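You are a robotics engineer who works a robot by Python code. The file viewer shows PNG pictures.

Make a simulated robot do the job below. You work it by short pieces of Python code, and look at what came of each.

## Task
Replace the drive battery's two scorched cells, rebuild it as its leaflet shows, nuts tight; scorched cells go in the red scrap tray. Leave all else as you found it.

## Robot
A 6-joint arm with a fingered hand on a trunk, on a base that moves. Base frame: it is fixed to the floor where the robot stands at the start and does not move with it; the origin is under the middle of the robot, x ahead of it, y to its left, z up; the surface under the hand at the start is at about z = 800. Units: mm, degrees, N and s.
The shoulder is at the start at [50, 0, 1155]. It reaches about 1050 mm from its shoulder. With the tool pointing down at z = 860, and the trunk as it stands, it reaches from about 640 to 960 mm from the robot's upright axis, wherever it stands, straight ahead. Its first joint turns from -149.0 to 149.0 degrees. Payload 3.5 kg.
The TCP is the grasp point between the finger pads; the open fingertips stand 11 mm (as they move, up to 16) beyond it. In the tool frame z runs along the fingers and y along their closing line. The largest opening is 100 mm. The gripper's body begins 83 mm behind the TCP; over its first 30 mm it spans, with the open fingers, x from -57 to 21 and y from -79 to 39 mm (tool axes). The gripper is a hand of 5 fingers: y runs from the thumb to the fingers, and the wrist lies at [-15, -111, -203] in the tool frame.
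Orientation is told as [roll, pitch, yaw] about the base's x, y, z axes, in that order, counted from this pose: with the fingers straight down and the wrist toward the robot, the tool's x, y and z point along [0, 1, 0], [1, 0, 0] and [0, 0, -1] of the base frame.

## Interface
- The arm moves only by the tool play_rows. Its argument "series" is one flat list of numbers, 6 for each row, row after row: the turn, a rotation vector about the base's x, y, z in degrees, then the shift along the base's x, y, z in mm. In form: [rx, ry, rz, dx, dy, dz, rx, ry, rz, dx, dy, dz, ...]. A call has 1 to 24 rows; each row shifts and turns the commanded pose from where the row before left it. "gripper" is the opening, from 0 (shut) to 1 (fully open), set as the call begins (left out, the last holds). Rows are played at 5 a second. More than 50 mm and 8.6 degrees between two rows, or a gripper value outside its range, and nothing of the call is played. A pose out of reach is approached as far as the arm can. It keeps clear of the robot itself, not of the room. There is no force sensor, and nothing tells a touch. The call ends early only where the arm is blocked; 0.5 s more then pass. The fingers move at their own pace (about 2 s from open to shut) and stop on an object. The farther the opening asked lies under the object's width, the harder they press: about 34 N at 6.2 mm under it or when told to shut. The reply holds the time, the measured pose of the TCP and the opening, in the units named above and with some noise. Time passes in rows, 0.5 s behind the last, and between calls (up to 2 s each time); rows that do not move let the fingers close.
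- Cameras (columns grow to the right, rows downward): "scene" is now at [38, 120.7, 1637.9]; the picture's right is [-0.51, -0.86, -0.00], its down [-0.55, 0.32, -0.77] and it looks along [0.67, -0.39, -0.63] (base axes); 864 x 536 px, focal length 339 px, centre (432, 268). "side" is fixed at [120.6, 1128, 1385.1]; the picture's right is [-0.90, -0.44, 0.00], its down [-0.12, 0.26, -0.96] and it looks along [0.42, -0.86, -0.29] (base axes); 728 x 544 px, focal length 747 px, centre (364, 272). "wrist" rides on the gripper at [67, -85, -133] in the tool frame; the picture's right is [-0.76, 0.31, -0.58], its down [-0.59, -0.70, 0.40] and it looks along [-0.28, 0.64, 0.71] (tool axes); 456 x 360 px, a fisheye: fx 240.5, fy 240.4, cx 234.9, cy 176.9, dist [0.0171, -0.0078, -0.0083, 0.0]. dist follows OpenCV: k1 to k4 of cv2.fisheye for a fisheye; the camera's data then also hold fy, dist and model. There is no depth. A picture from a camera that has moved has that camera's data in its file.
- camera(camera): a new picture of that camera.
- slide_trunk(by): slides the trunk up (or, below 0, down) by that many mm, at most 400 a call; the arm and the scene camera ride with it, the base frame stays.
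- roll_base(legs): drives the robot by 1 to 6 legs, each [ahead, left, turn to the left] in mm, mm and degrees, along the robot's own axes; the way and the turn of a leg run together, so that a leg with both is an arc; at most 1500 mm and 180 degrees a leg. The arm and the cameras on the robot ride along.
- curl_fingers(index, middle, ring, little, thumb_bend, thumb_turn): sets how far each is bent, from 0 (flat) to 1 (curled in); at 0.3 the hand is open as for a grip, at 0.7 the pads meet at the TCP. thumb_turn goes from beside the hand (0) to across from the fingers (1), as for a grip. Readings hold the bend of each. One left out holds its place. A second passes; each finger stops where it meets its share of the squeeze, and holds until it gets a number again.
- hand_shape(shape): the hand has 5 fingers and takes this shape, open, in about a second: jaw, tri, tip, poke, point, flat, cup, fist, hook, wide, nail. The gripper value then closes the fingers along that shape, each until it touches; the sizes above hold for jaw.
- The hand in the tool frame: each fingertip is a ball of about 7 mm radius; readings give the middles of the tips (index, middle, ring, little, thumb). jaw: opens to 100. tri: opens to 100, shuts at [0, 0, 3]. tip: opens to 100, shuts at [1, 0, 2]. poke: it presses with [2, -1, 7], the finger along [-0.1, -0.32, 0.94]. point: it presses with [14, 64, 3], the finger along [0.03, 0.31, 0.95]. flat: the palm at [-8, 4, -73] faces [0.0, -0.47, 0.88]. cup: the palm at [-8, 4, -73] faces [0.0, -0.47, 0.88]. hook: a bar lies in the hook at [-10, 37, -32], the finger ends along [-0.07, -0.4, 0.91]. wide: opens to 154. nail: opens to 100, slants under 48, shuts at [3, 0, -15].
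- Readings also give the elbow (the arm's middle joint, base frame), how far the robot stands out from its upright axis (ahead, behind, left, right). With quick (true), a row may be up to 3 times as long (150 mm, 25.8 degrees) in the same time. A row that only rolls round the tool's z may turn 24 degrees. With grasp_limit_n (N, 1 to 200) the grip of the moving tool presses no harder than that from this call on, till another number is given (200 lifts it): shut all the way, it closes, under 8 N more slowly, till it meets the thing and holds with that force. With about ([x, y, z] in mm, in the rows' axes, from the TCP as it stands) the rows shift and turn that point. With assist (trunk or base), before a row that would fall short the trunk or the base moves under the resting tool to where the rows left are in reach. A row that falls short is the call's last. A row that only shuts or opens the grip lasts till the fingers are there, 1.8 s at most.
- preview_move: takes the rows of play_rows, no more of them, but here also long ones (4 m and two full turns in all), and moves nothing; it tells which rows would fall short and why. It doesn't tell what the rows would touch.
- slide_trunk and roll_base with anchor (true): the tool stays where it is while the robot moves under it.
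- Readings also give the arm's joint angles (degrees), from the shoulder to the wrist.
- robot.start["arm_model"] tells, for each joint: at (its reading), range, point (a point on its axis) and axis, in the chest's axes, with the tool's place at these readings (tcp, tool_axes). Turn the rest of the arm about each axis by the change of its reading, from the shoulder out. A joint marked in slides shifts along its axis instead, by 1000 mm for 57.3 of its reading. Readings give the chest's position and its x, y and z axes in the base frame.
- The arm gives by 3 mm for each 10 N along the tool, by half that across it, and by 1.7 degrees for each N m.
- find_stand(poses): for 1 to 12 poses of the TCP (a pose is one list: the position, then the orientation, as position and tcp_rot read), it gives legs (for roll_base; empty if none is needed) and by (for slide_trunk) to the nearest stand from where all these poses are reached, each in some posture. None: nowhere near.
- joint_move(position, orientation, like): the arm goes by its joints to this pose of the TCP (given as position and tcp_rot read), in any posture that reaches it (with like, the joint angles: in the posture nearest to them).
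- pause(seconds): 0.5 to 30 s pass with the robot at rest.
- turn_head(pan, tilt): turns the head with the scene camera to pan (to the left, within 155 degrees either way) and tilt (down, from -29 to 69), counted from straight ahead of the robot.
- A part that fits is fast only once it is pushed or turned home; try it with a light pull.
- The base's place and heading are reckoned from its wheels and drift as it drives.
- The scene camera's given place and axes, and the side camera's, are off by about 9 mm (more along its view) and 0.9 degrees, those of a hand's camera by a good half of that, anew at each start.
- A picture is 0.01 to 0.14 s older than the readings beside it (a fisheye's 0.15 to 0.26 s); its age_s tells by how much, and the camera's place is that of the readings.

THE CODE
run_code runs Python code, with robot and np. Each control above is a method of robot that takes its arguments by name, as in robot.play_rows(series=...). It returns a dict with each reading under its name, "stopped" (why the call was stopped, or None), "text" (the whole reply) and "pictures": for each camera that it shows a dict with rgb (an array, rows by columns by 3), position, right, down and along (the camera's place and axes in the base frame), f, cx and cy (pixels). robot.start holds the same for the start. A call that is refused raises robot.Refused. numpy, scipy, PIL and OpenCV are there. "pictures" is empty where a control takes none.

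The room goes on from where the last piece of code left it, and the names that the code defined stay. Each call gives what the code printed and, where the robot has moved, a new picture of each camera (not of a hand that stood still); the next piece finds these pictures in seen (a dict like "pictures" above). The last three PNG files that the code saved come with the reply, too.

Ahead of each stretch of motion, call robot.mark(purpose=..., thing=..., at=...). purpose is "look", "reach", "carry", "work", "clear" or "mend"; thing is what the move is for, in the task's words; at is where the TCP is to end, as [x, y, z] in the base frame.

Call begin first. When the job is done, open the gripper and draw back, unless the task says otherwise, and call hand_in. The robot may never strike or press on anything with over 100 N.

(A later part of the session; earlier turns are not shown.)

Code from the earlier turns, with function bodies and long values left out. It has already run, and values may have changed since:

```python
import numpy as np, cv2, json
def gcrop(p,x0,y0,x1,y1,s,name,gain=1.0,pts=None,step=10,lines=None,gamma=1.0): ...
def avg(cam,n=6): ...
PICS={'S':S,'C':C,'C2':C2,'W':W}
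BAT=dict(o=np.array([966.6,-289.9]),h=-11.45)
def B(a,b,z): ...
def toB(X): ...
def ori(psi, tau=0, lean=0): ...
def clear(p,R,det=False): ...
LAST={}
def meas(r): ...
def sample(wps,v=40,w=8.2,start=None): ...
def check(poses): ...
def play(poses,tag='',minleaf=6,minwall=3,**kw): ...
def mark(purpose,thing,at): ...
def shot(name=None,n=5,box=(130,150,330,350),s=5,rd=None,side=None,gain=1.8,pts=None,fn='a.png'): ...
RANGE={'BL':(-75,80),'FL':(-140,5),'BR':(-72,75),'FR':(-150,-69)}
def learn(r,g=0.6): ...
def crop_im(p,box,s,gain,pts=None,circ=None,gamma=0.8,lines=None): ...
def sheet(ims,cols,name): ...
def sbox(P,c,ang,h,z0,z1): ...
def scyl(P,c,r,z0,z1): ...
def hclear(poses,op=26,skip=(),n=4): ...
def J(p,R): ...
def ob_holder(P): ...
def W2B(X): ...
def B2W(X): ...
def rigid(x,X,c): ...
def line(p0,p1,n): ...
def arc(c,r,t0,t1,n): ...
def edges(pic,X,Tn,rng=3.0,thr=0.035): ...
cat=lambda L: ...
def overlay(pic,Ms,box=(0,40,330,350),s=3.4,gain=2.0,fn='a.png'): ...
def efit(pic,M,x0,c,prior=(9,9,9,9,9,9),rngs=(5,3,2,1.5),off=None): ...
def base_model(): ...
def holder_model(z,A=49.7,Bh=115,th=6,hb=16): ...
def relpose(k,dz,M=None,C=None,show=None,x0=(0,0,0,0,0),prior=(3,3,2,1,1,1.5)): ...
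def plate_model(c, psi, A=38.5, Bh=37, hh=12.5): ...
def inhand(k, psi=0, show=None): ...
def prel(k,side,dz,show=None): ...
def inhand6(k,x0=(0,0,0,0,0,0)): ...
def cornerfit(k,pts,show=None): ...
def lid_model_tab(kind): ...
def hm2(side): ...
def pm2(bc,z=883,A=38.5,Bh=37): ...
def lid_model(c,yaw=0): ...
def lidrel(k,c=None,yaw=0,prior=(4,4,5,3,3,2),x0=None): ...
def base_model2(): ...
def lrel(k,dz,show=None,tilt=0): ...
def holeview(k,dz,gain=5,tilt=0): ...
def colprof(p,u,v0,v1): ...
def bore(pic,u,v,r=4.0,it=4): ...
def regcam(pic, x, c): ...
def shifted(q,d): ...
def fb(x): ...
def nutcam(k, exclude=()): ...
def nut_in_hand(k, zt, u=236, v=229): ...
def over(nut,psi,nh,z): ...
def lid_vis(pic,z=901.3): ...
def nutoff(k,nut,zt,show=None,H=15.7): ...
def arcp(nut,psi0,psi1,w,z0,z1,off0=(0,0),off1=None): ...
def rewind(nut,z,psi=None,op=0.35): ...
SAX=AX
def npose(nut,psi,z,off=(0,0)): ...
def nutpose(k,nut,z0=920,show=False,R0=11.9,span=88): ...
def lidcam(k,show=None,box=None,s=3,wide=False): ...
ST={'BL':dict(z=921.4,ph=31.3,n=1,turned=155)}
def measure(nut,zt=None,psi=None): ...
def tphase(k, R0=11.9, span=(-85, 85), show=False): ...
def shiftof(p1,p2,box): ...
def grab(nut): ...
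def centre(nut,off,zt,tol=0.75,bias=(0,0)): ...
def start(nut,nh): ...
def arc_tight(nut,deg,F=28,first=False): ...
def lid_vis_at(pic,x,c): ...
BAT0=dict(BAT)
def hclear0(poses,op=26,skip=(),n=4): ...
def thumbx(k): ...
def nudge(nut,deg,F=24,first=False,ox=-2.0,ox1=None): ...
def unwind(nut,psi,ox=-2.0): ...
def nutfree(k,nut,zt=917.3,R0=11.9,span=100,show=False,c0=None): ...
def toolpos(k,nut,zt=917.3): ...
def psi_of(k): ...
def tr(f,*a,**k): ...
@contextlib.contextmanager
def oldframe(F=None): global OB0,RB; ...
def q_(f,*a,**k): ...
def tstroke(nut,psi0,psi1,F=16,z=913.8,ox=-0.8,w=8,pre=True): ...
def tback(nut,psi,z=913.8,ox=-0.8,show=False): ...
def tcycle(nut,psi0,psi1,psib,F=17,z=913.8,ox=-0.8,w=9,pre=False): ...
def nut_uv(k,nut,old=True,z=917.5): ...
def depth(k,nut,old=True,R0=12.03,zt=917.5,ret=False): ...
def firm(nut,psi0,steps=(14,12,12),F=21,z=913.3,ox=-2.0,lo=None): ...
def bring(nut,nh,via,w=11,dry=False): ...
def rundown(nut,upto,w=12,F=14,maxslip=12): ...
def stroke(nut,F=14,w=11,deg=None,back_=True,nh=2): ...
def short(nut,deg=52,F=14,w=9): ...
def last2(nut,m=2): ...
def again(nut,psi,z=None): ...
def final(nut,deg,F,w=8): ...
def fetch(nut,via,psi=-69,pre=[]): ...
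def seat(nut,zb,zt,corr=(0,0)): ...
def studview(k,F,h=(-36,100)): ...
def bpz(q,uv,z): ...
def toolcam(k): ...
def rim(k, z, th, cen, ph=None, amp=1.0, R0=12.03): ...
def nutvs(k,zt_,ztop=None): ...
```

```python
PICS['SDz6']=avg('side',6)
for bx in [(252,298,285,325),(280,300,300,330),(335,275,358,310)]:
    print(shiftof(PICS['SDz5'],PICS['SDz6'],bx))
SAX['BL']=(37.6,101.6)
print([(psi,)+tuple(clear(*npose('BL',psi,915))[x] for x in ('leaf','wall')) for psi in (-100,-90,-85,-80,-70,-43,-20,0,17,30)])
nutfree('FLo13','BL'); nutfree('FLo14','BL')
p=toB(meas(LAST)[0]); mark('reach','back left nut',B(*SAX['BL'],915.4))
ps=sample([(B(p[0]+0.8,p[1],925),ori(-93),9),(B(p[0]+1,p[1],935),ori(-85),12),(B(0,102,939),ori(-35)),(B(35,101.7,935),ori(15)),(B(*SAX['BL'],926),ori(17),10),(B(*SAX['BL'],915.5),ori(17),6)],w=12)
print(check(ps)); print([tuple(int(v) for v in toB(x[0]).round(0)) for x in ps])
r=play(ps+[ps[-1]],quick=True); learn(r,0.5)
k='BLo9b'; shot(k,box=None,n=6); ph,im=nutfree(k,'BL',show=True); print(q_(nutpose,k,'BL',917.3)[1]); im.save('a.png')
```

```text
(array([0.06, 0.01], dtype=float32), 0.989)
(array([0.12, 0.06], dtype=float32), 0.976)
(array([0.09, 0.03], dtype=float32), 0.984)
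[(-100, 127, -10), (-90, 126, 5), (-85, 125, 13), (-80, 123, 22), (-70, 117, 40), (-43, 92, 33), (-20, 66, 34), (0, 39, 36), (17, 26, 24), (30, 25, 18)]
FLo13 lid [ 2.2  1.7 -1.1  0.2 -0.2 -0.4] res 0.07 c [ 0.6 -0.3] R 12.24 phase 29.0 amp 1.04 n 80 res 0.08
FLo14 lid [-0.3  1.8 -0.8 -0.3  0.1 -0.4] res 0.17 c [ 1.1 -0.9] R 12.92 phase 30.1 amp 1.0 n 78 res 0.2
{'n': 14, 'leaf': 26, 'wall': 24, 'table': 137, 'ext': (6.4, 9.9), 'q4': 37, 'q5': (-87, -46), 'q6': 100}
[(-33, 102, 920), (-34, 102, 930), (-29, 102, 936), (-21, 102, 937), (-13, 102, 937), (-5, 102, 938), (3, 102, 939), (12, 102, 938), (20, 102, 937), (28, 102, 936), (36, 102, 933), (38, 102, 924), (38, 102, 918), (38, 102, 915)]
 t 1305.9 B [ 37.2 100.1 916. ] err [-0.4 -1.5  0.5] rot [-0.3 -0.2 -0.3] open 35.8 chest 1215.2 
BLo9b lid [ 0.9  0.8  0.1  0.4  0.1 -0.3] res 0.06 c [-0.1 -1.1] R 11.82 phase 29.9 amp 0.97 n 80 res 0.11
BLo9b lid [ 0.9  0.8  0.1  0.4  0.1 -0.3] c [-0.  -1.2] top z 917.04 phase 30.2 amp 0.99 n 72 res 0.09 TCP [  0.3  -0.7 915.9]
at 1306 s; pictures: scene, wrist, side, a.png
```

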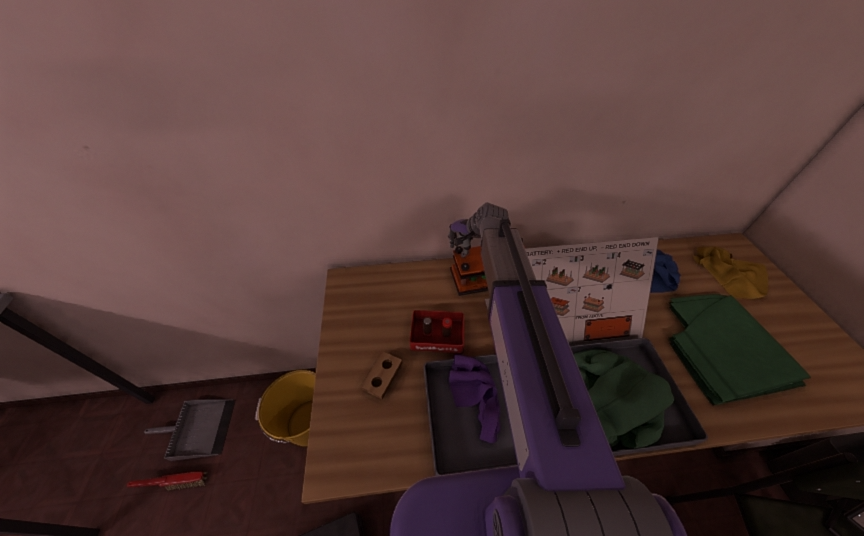

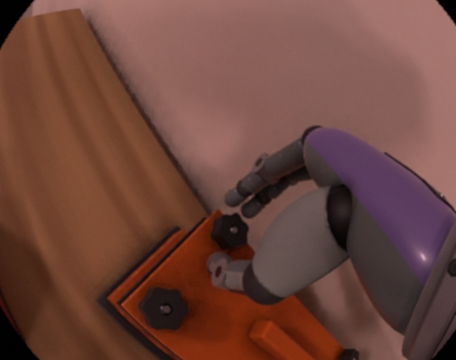

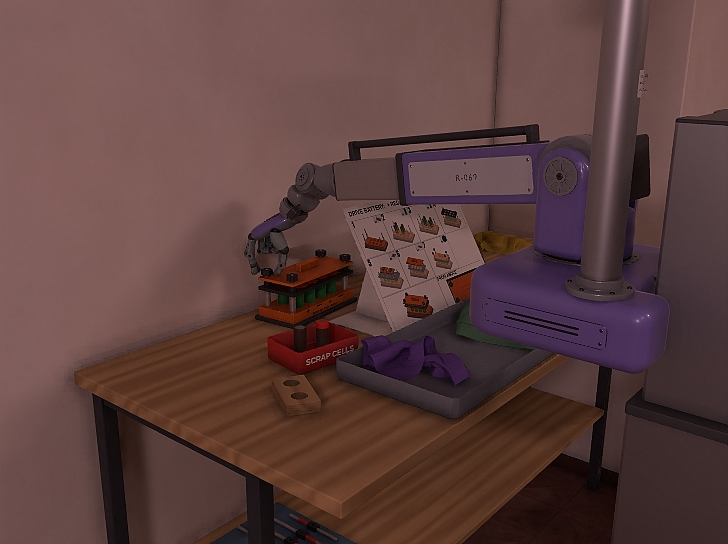

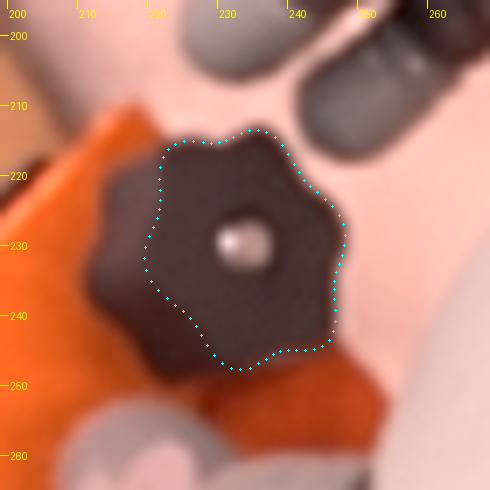

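```python
mark('work','back left nut',B(*SAX['BL'],915.3))
SAX['BL']=(37.2,101.0); ST['BL'].update(ph=30,turned=1533,z=917.4); ST['BL'].pop('pend',None); RANGE['BL']=(-80,30); ZRUN=915.3
adv=final('BL',56,20)
```

```text
turn t 1309.3 B [ 37.7 102.9 915. ] err [ 0.5  1.9 -0.3] rot [-0.5 -0.2  0. ] open 11.1 chest 1215.0 
shear,gap [-6.2 31.6] [10.0, 12.1, 3.0] [-6.9, 17.4, 3.9] [-4.7, -16.9, 1.8]
open t 1310.6 B [ 36.3 102.3 915.6] err [-1.1  0.7  0.3] rot [-0.6 -0.1 -0.4] open 37.9 chest 1215.0 
BLo10 lid [-0.8  1.5 -0.5 -0.2  0.3 -0.3] res 0.07 c [ 1.8 -1.6] R 12.32 phase 57.6 amp 0.93 n 67 res 0.12
== BL advance 32.4 turned 1565
at 1311 s; pictures: scene, wrist, side, a.png
```

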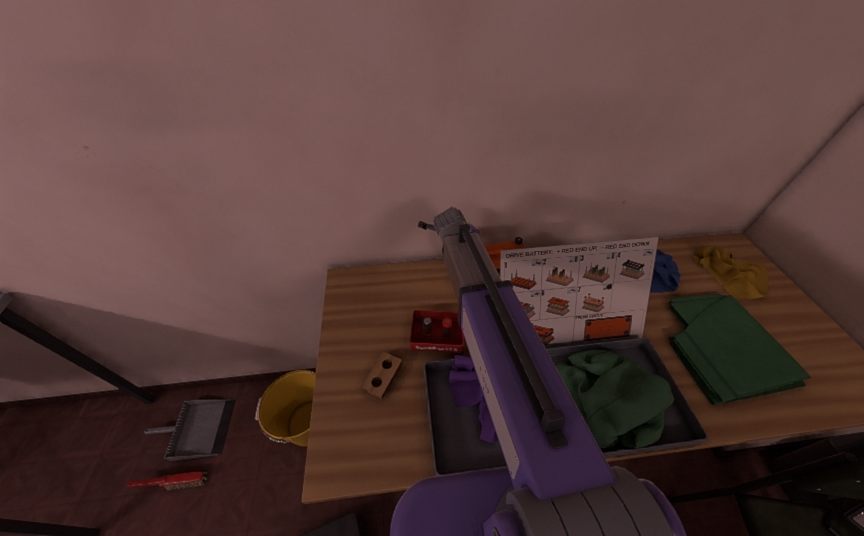

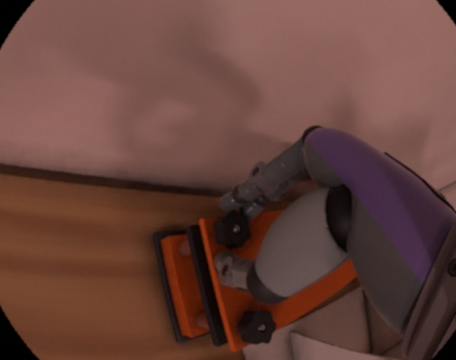

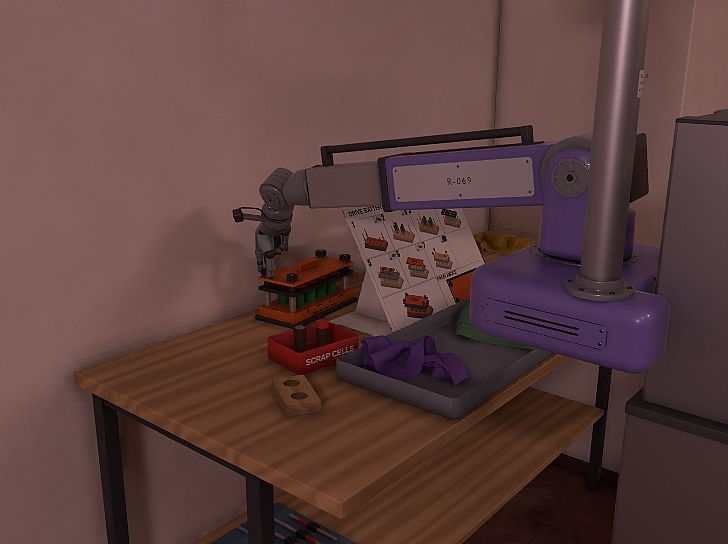

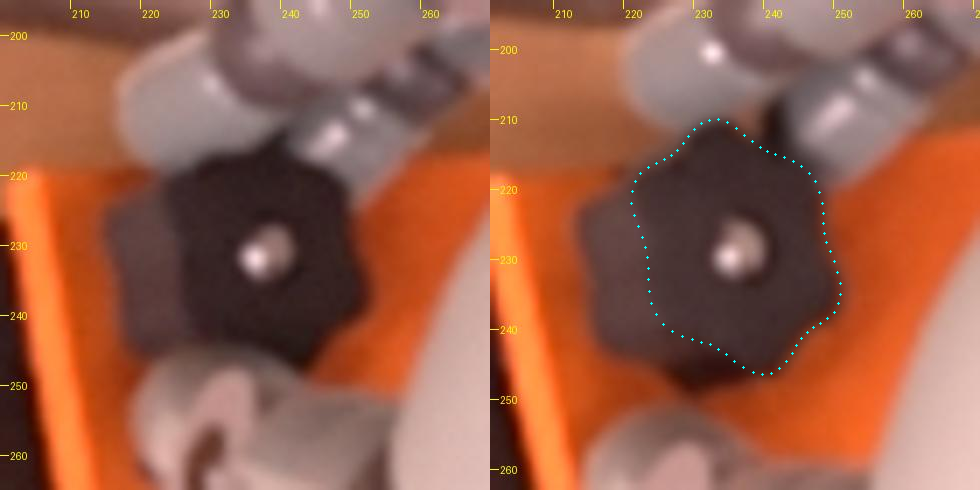

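```python
again('BL',-11)
adv=final('BL',37,20)
```

```text
back t 1311.8 B [ 36.6 101.8 915.4] err [-0.6  0.8  0.1] rot [-0.5 -0.1 -0.2] open 35.1 chest 1215.0 
turn t 1314.9 B [ 37.6 103.2 913.9] err [ 0.4  2.2 -1.4] rot [-0.4 -0.2  0.1] open 17.9 chest 1214.4 
shear,gap [-5.  32.2] [8.9, 14.6, 2.5] [-8.4, 18.3, 3.7] [-4.7, -15.8, 2.0]
open t 1316.1 B [ 37.1 102.9 913.8] err [-0.2  1.3 -1.5] rot [-0.4 -0.1 -0.3] open 36.6 chest 1214.7 
BLo11 lid [ 0.9 -1.7  0.5 -0.1 -0.1 -0. ] res 0.04 c [0.3 3.3] R 12.09 phase 48.4 amp 0.92 n 71 res 0.13
== BL advance 9.2 turned 1575
at 1316 s; pictures: scene, wrist, side, a.png
```

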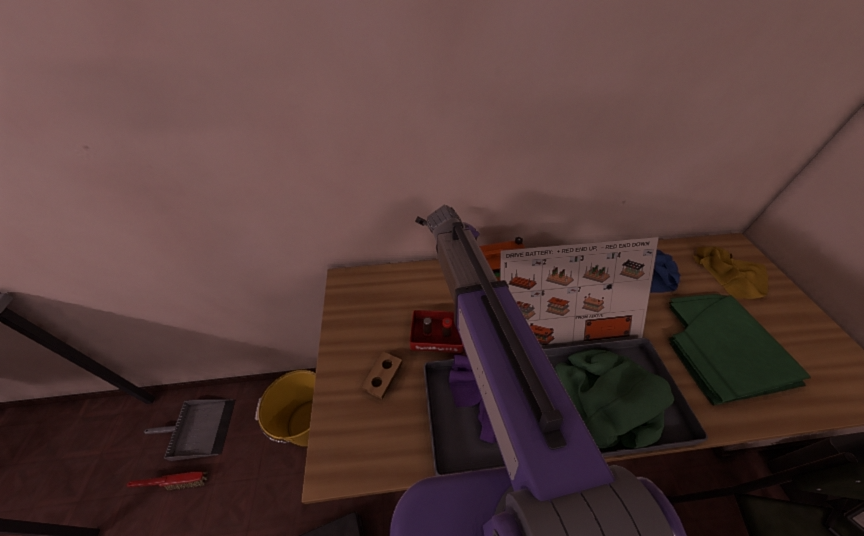

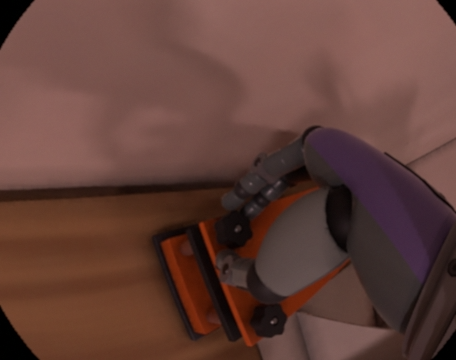

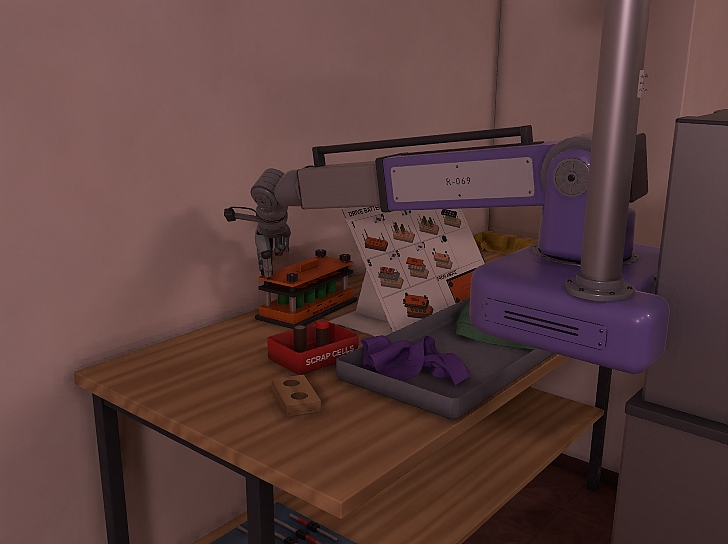

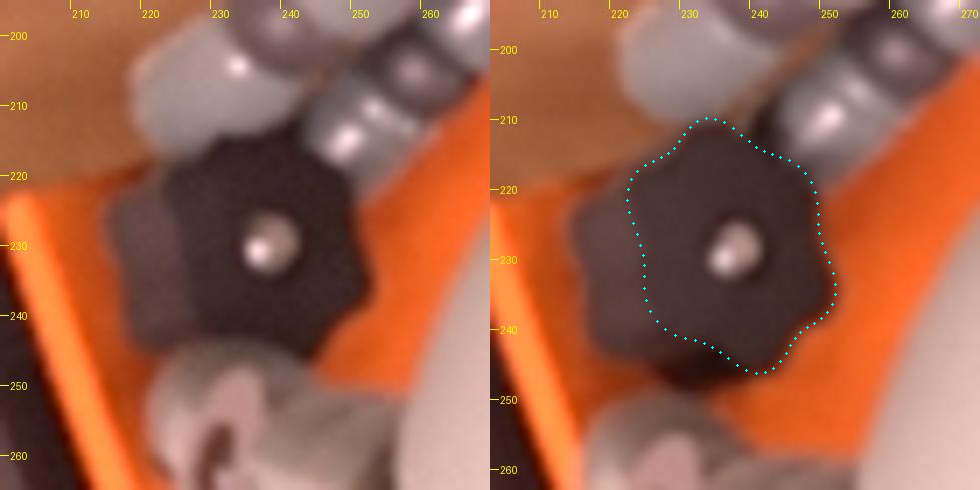

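```python
SAX['BL']=(37.4,101.4); ZRUN=915.6
again('BL',-22)
adv=final('BL',44,20)
```

```text
back t 1317.4 B [ 37.7 101.  914.7] err [ 0.3 -0.4 -0.9] rot [-0.3 -0.1 -0.1] open 35.1 chest 1214.7 
turn t 1320.5 B [ 40.9 103.8 914.4] err [ 3.5  2.4 -1.2] rot [-0.3 -0.1  0.1] open 11.5 chest 1213.5 
shear,gap [-4. 30.] [10.3, 10.8, 2.8] [-8.7, 19.6, 5.8] [-3.2, -14.8, 1.7]
open t 1321.8 B [ 38.7 101.5 913.7] err [ 0.2 -0.6 -1.9] rot [-0.4  0.1 -0.2] open 38.4 chest 1214.8 
BLo12 lid [ 1.2  1.4 -0.8  0.1 -0.  -0. ] res 0.14 c [ 1.3 -1. ] R 12.54 phase 47.6 amp 0.94 n 77 res 0.15
== BL advance 0.8 turned 1575
at 1322 s; pictures: scene, wrist, side, a.png
```

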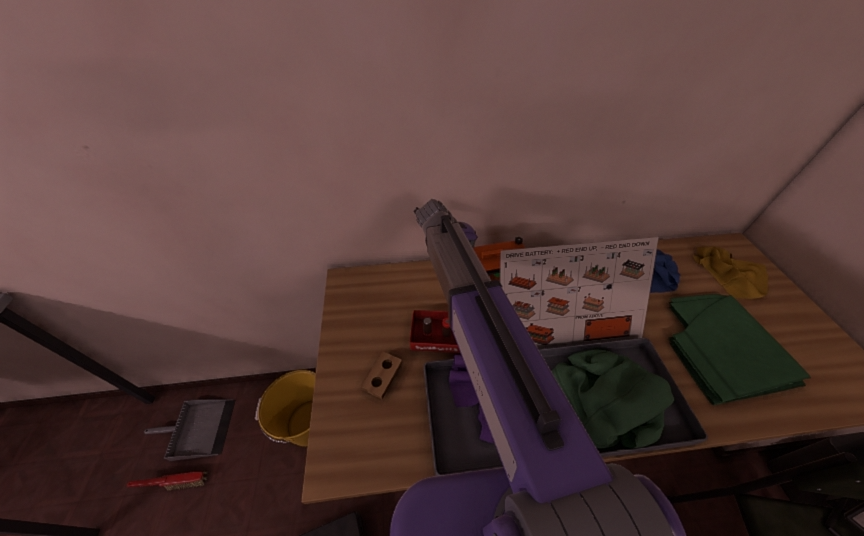

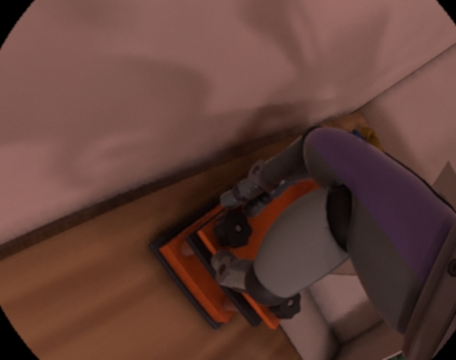

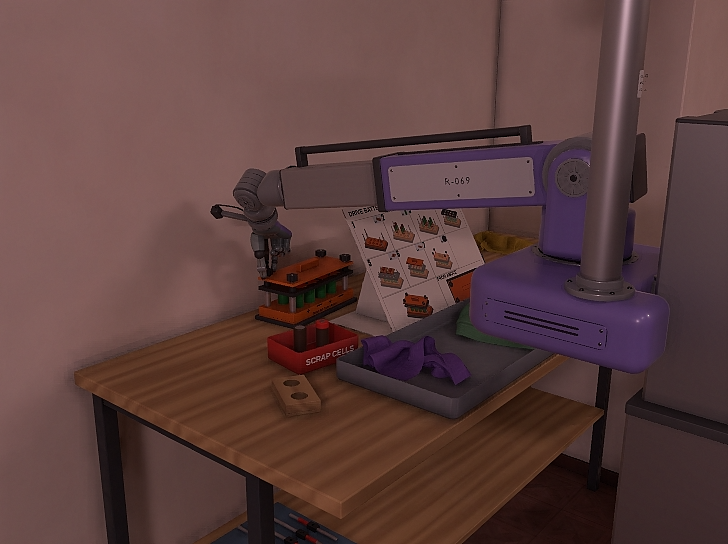

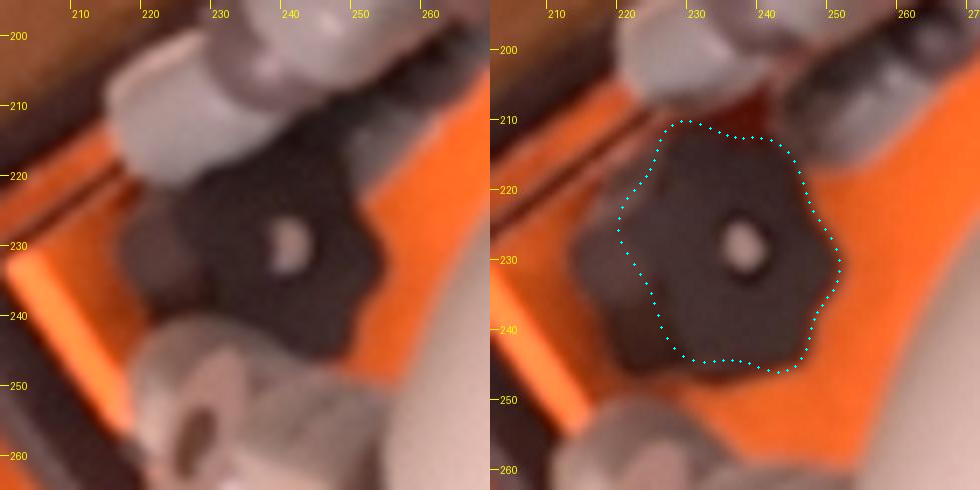

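```python
p=toB(meas(LAST)[0]); end=B(-45,215,1015)
mark('clear','drive battery',end)
ps1=sample([(B(p[0]-0.5,p[1],926),ori(-66),8),(B(p[0]-1,p[1]+1,946),ori(-66),16)])
ps2=sample([(B(25,118,980),ori(-66),28),(end,ori(-66),36)],start=ps1[-1])
print(check(ps1+ps2))
r=play(ps1,tag='up'); r=play(ps2,gripper=1.0,tag='away')
PICS['SDend']=avg('side',12); PICS['SCend']=avg('scene',8); shot('Wend',box=None,n=8)
sheet([crop_im(PICS['S3'],(225,225,420,425),4.5,2.0),crop_im(PICS['SDend'],(225,225,420,425),4.5,2.0)],2,'a.png')
gcrop(PICS['SCend'],340,215,680,420,4,'b.png',1.8,step=20,gamma=0.85)
gcrop(PICS['Wend'],0,0,456,360,3,'c.png',2.0,step=20,gamma=0.85)
```

```text
{'n': 10, 'leaf': 105, 'wall': 38, 'table': 141, 'ext': (6.8, 11.1), 'q4': 36, 'q5': (-83, -70), 'q6': 81}
up t 1323.2 B [ 38.8 103.3 945.7] err [ 1.1  0.8 -0.3] rot [-0.4  0.1 -0.2] open 36.7 chest 1214.8 
away t 1325.4 B [ -44.3  215.8 1013.6] err [ 0.7  0.8 -1.4] rot [-0.4  0.1 -0.2] open 99.4 chest 1214.8
at 1325 s; pictures: scene, wrist, side, a.png, b.png, c.png
```

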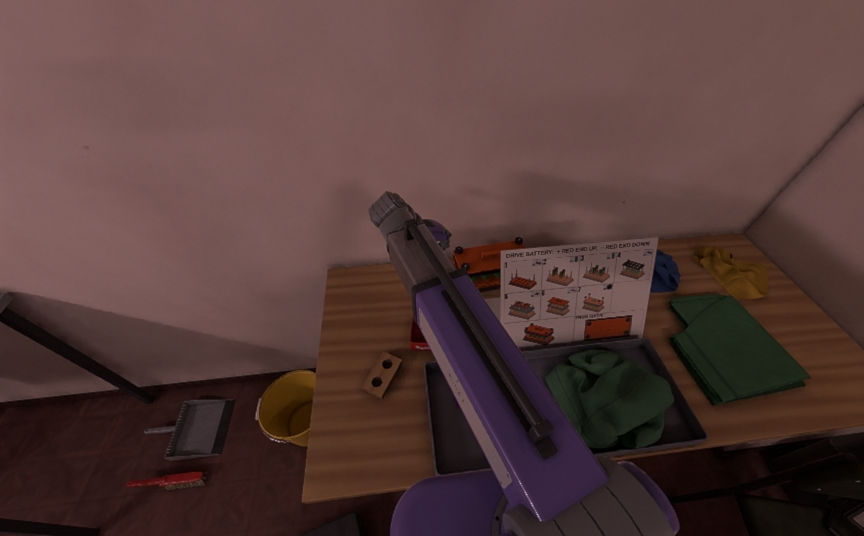

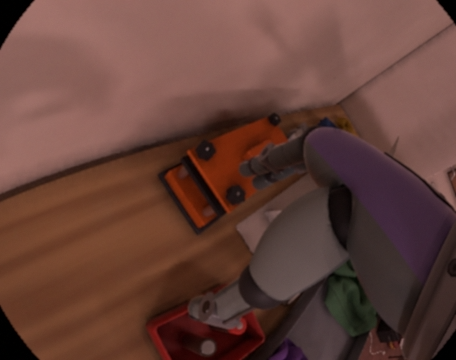

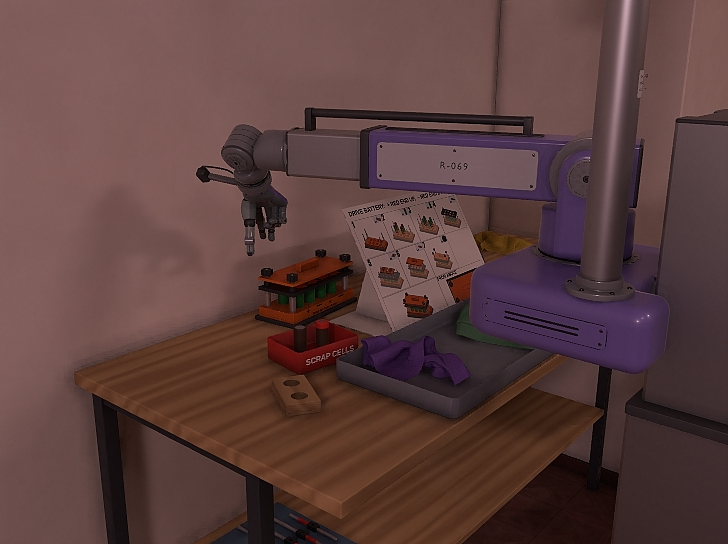

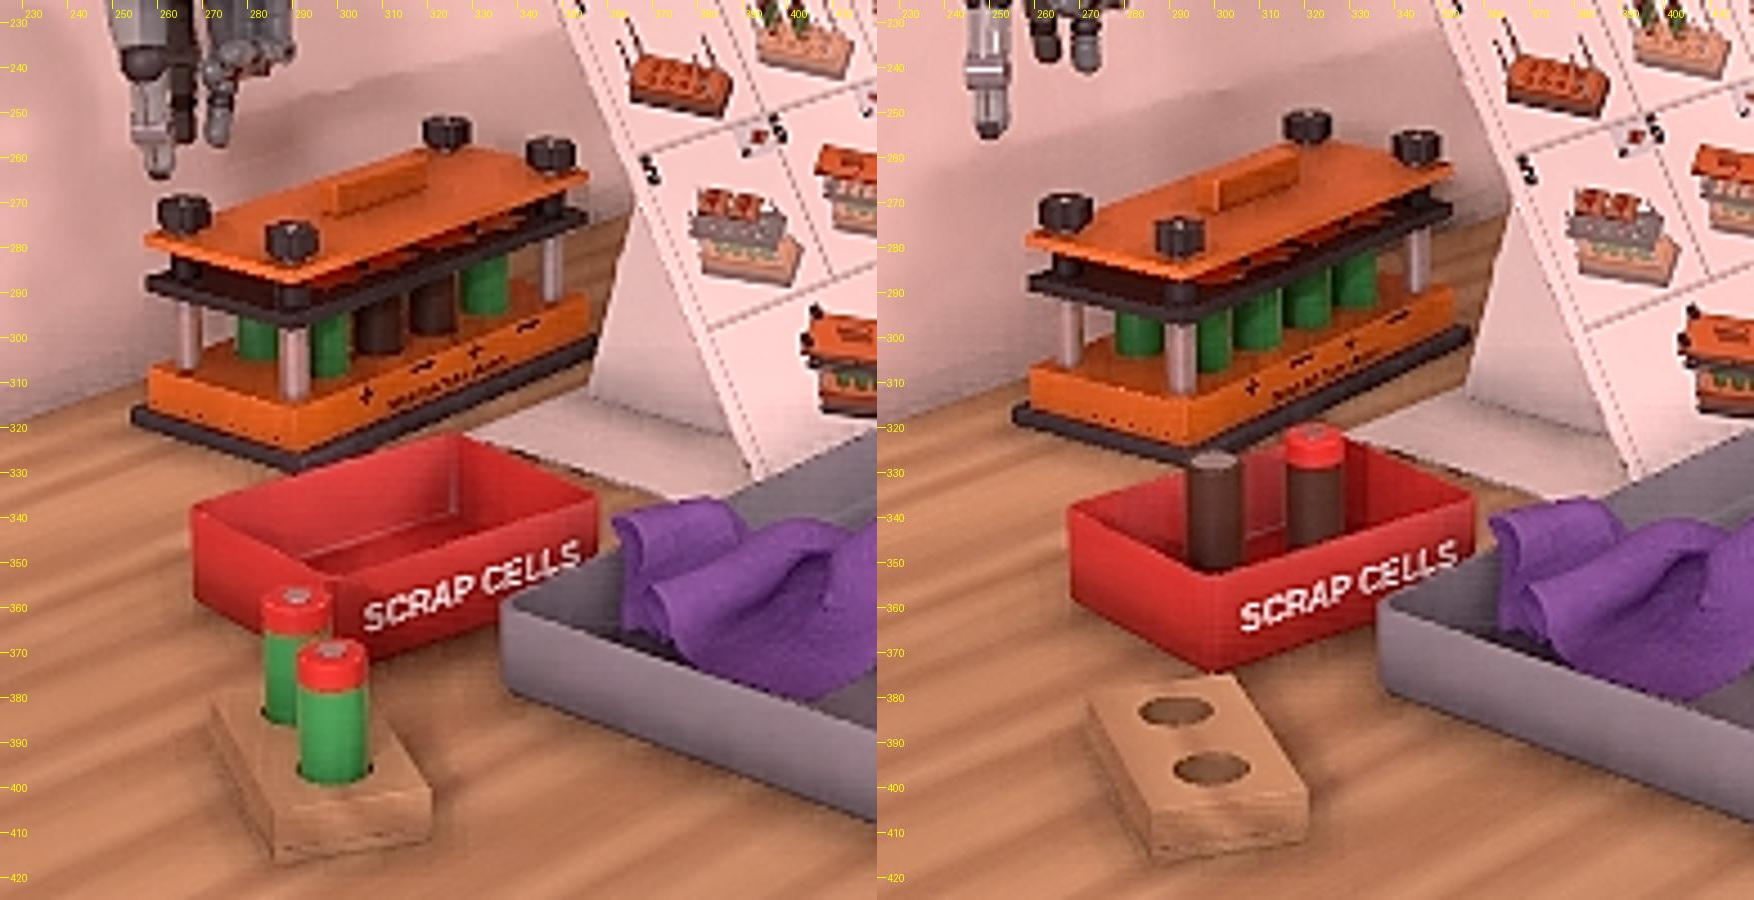

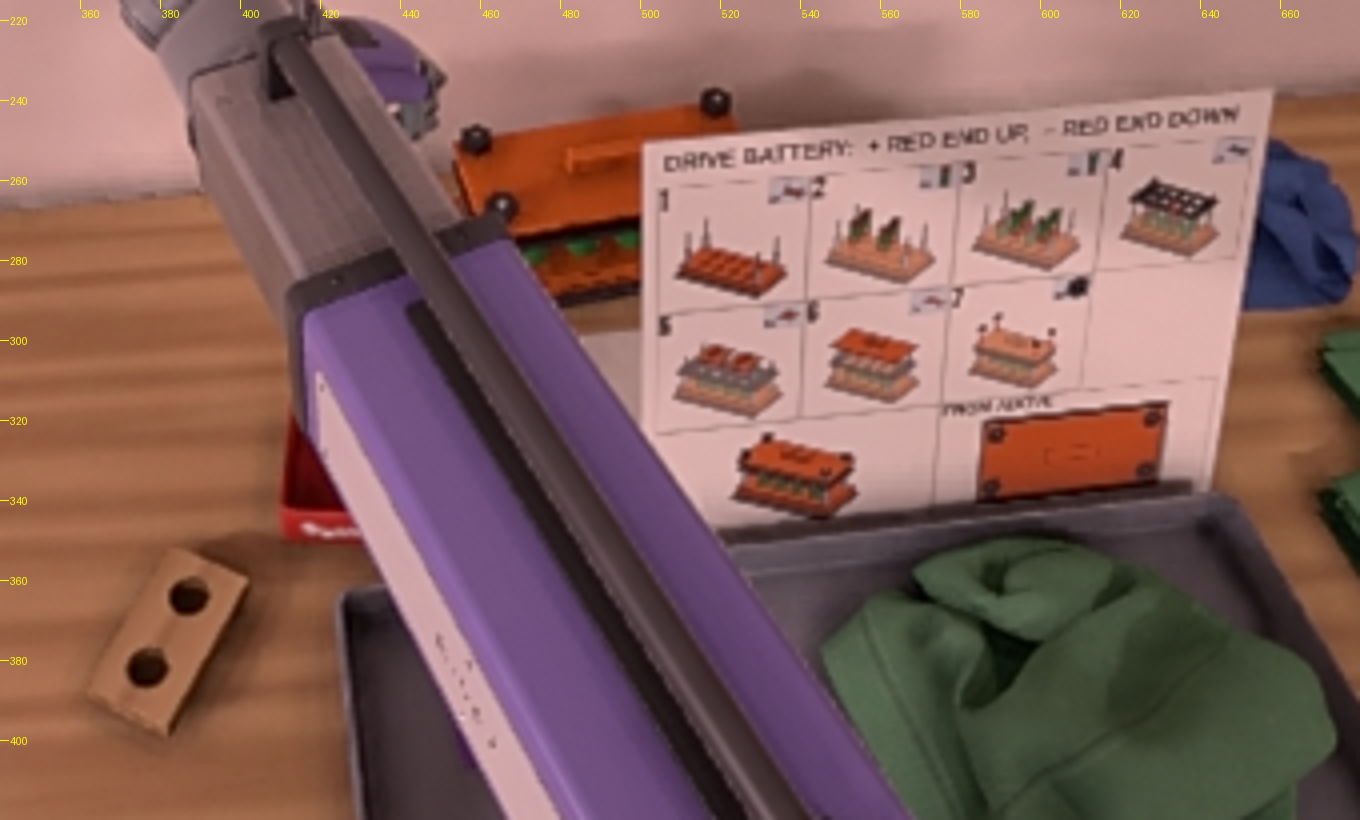

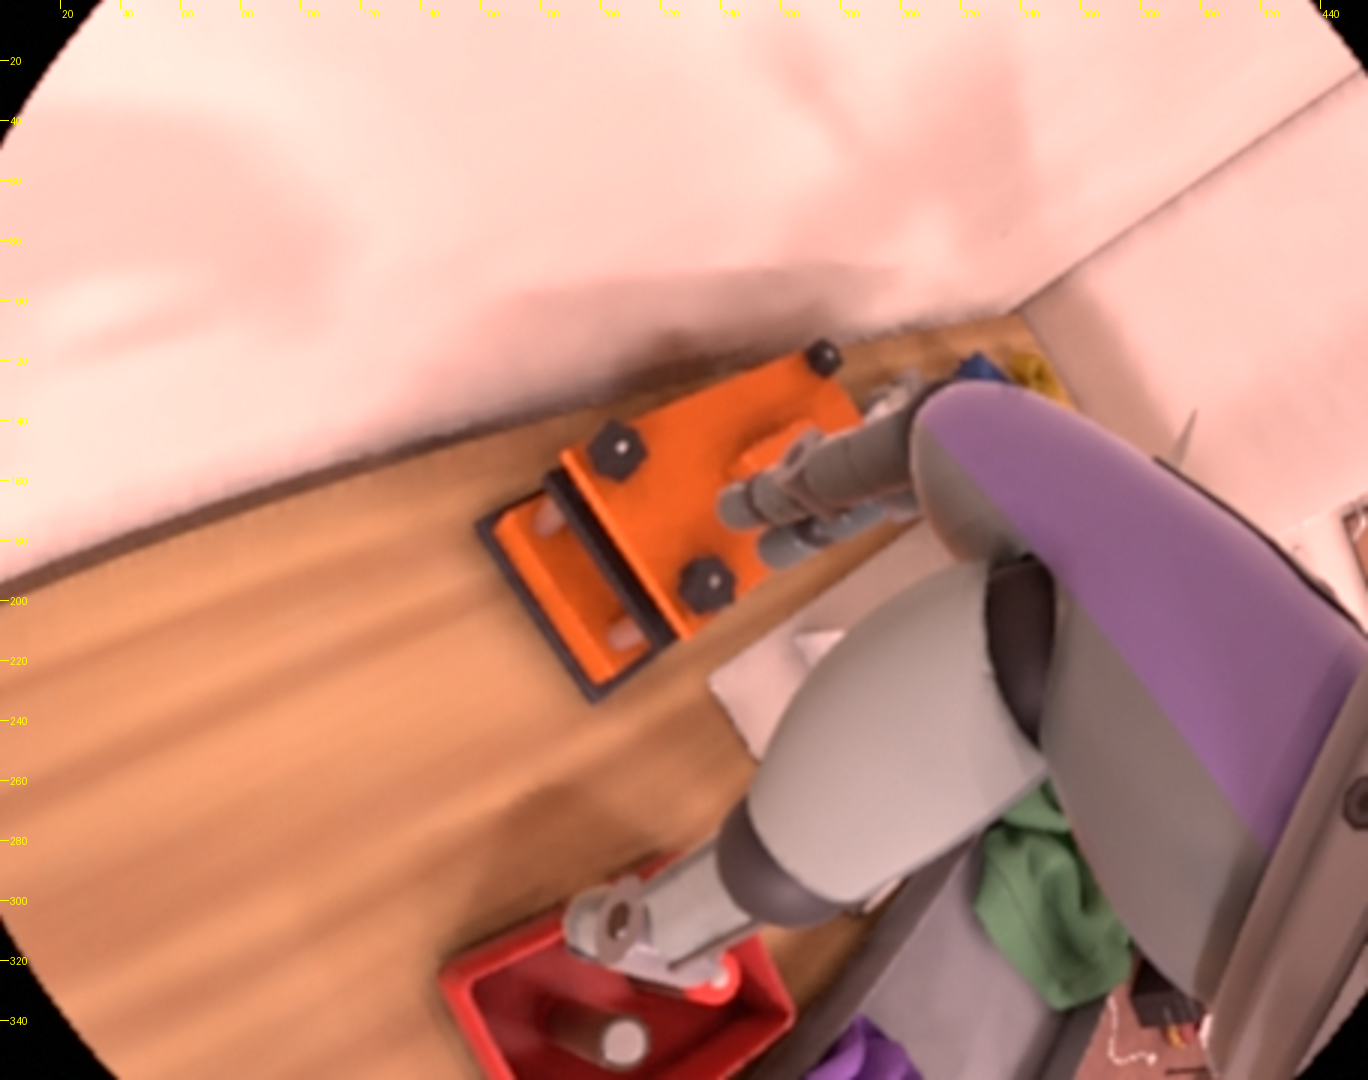

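```python
ims=[crop_im(PICS[k],(240,240,380,340),6,2.0) for k in ('SDT0','SDH11') if k in PICS]
sheet(ims,2,'a.png')
with oldframe(): pass
print('battery moved',np.hypot(*(B(0.5,1.3,0)[:2]-BAT0['o'])).round(1),'mm',round(BAT['h']-0.3-BAT0['h'],1),'deg')
print({n:round(ST[n]['turned']) for n in ST})
```

```text
battery moved 8.1 mm 3.6 deg
{'BL': 1575, 'FR': 1570, 'BR': 1578, 'FL': 1564}
at 1325 s; pictures: a.png
```

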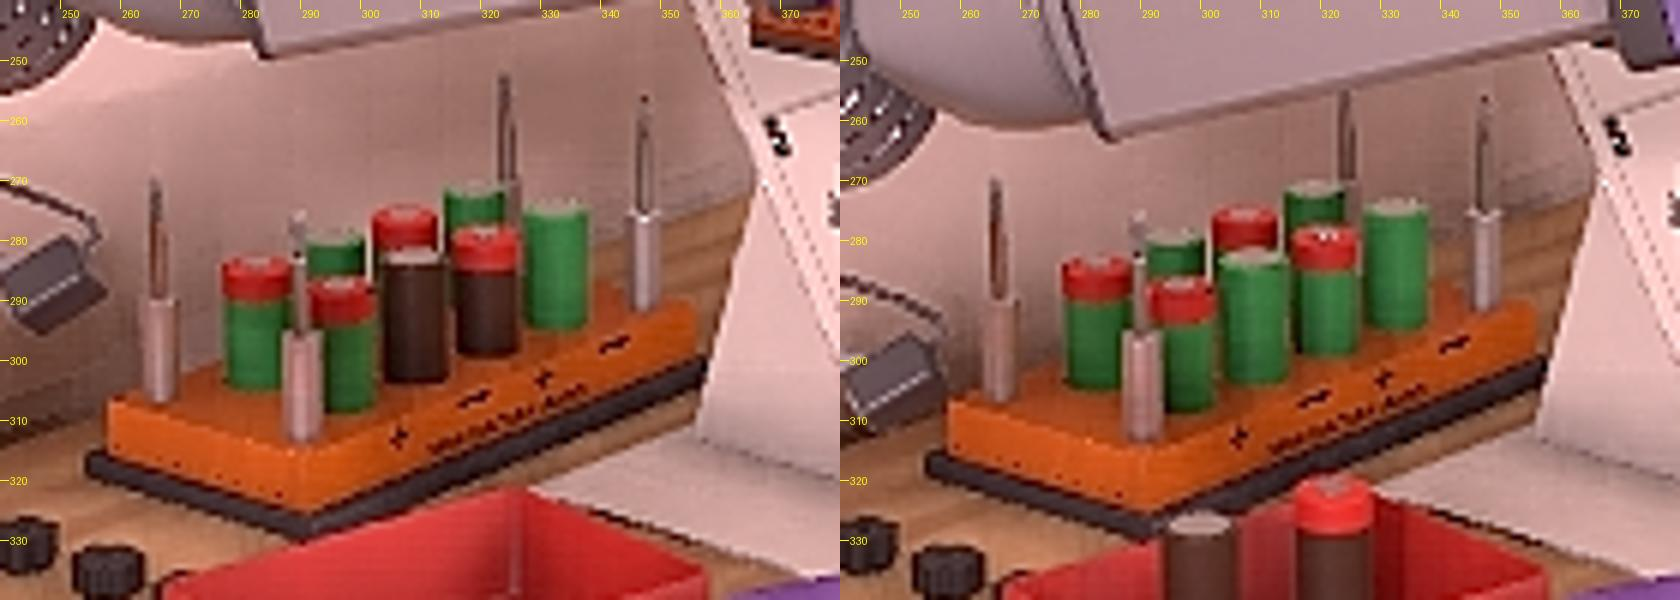

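Request:
hand_in()

```text
Handed in.
```

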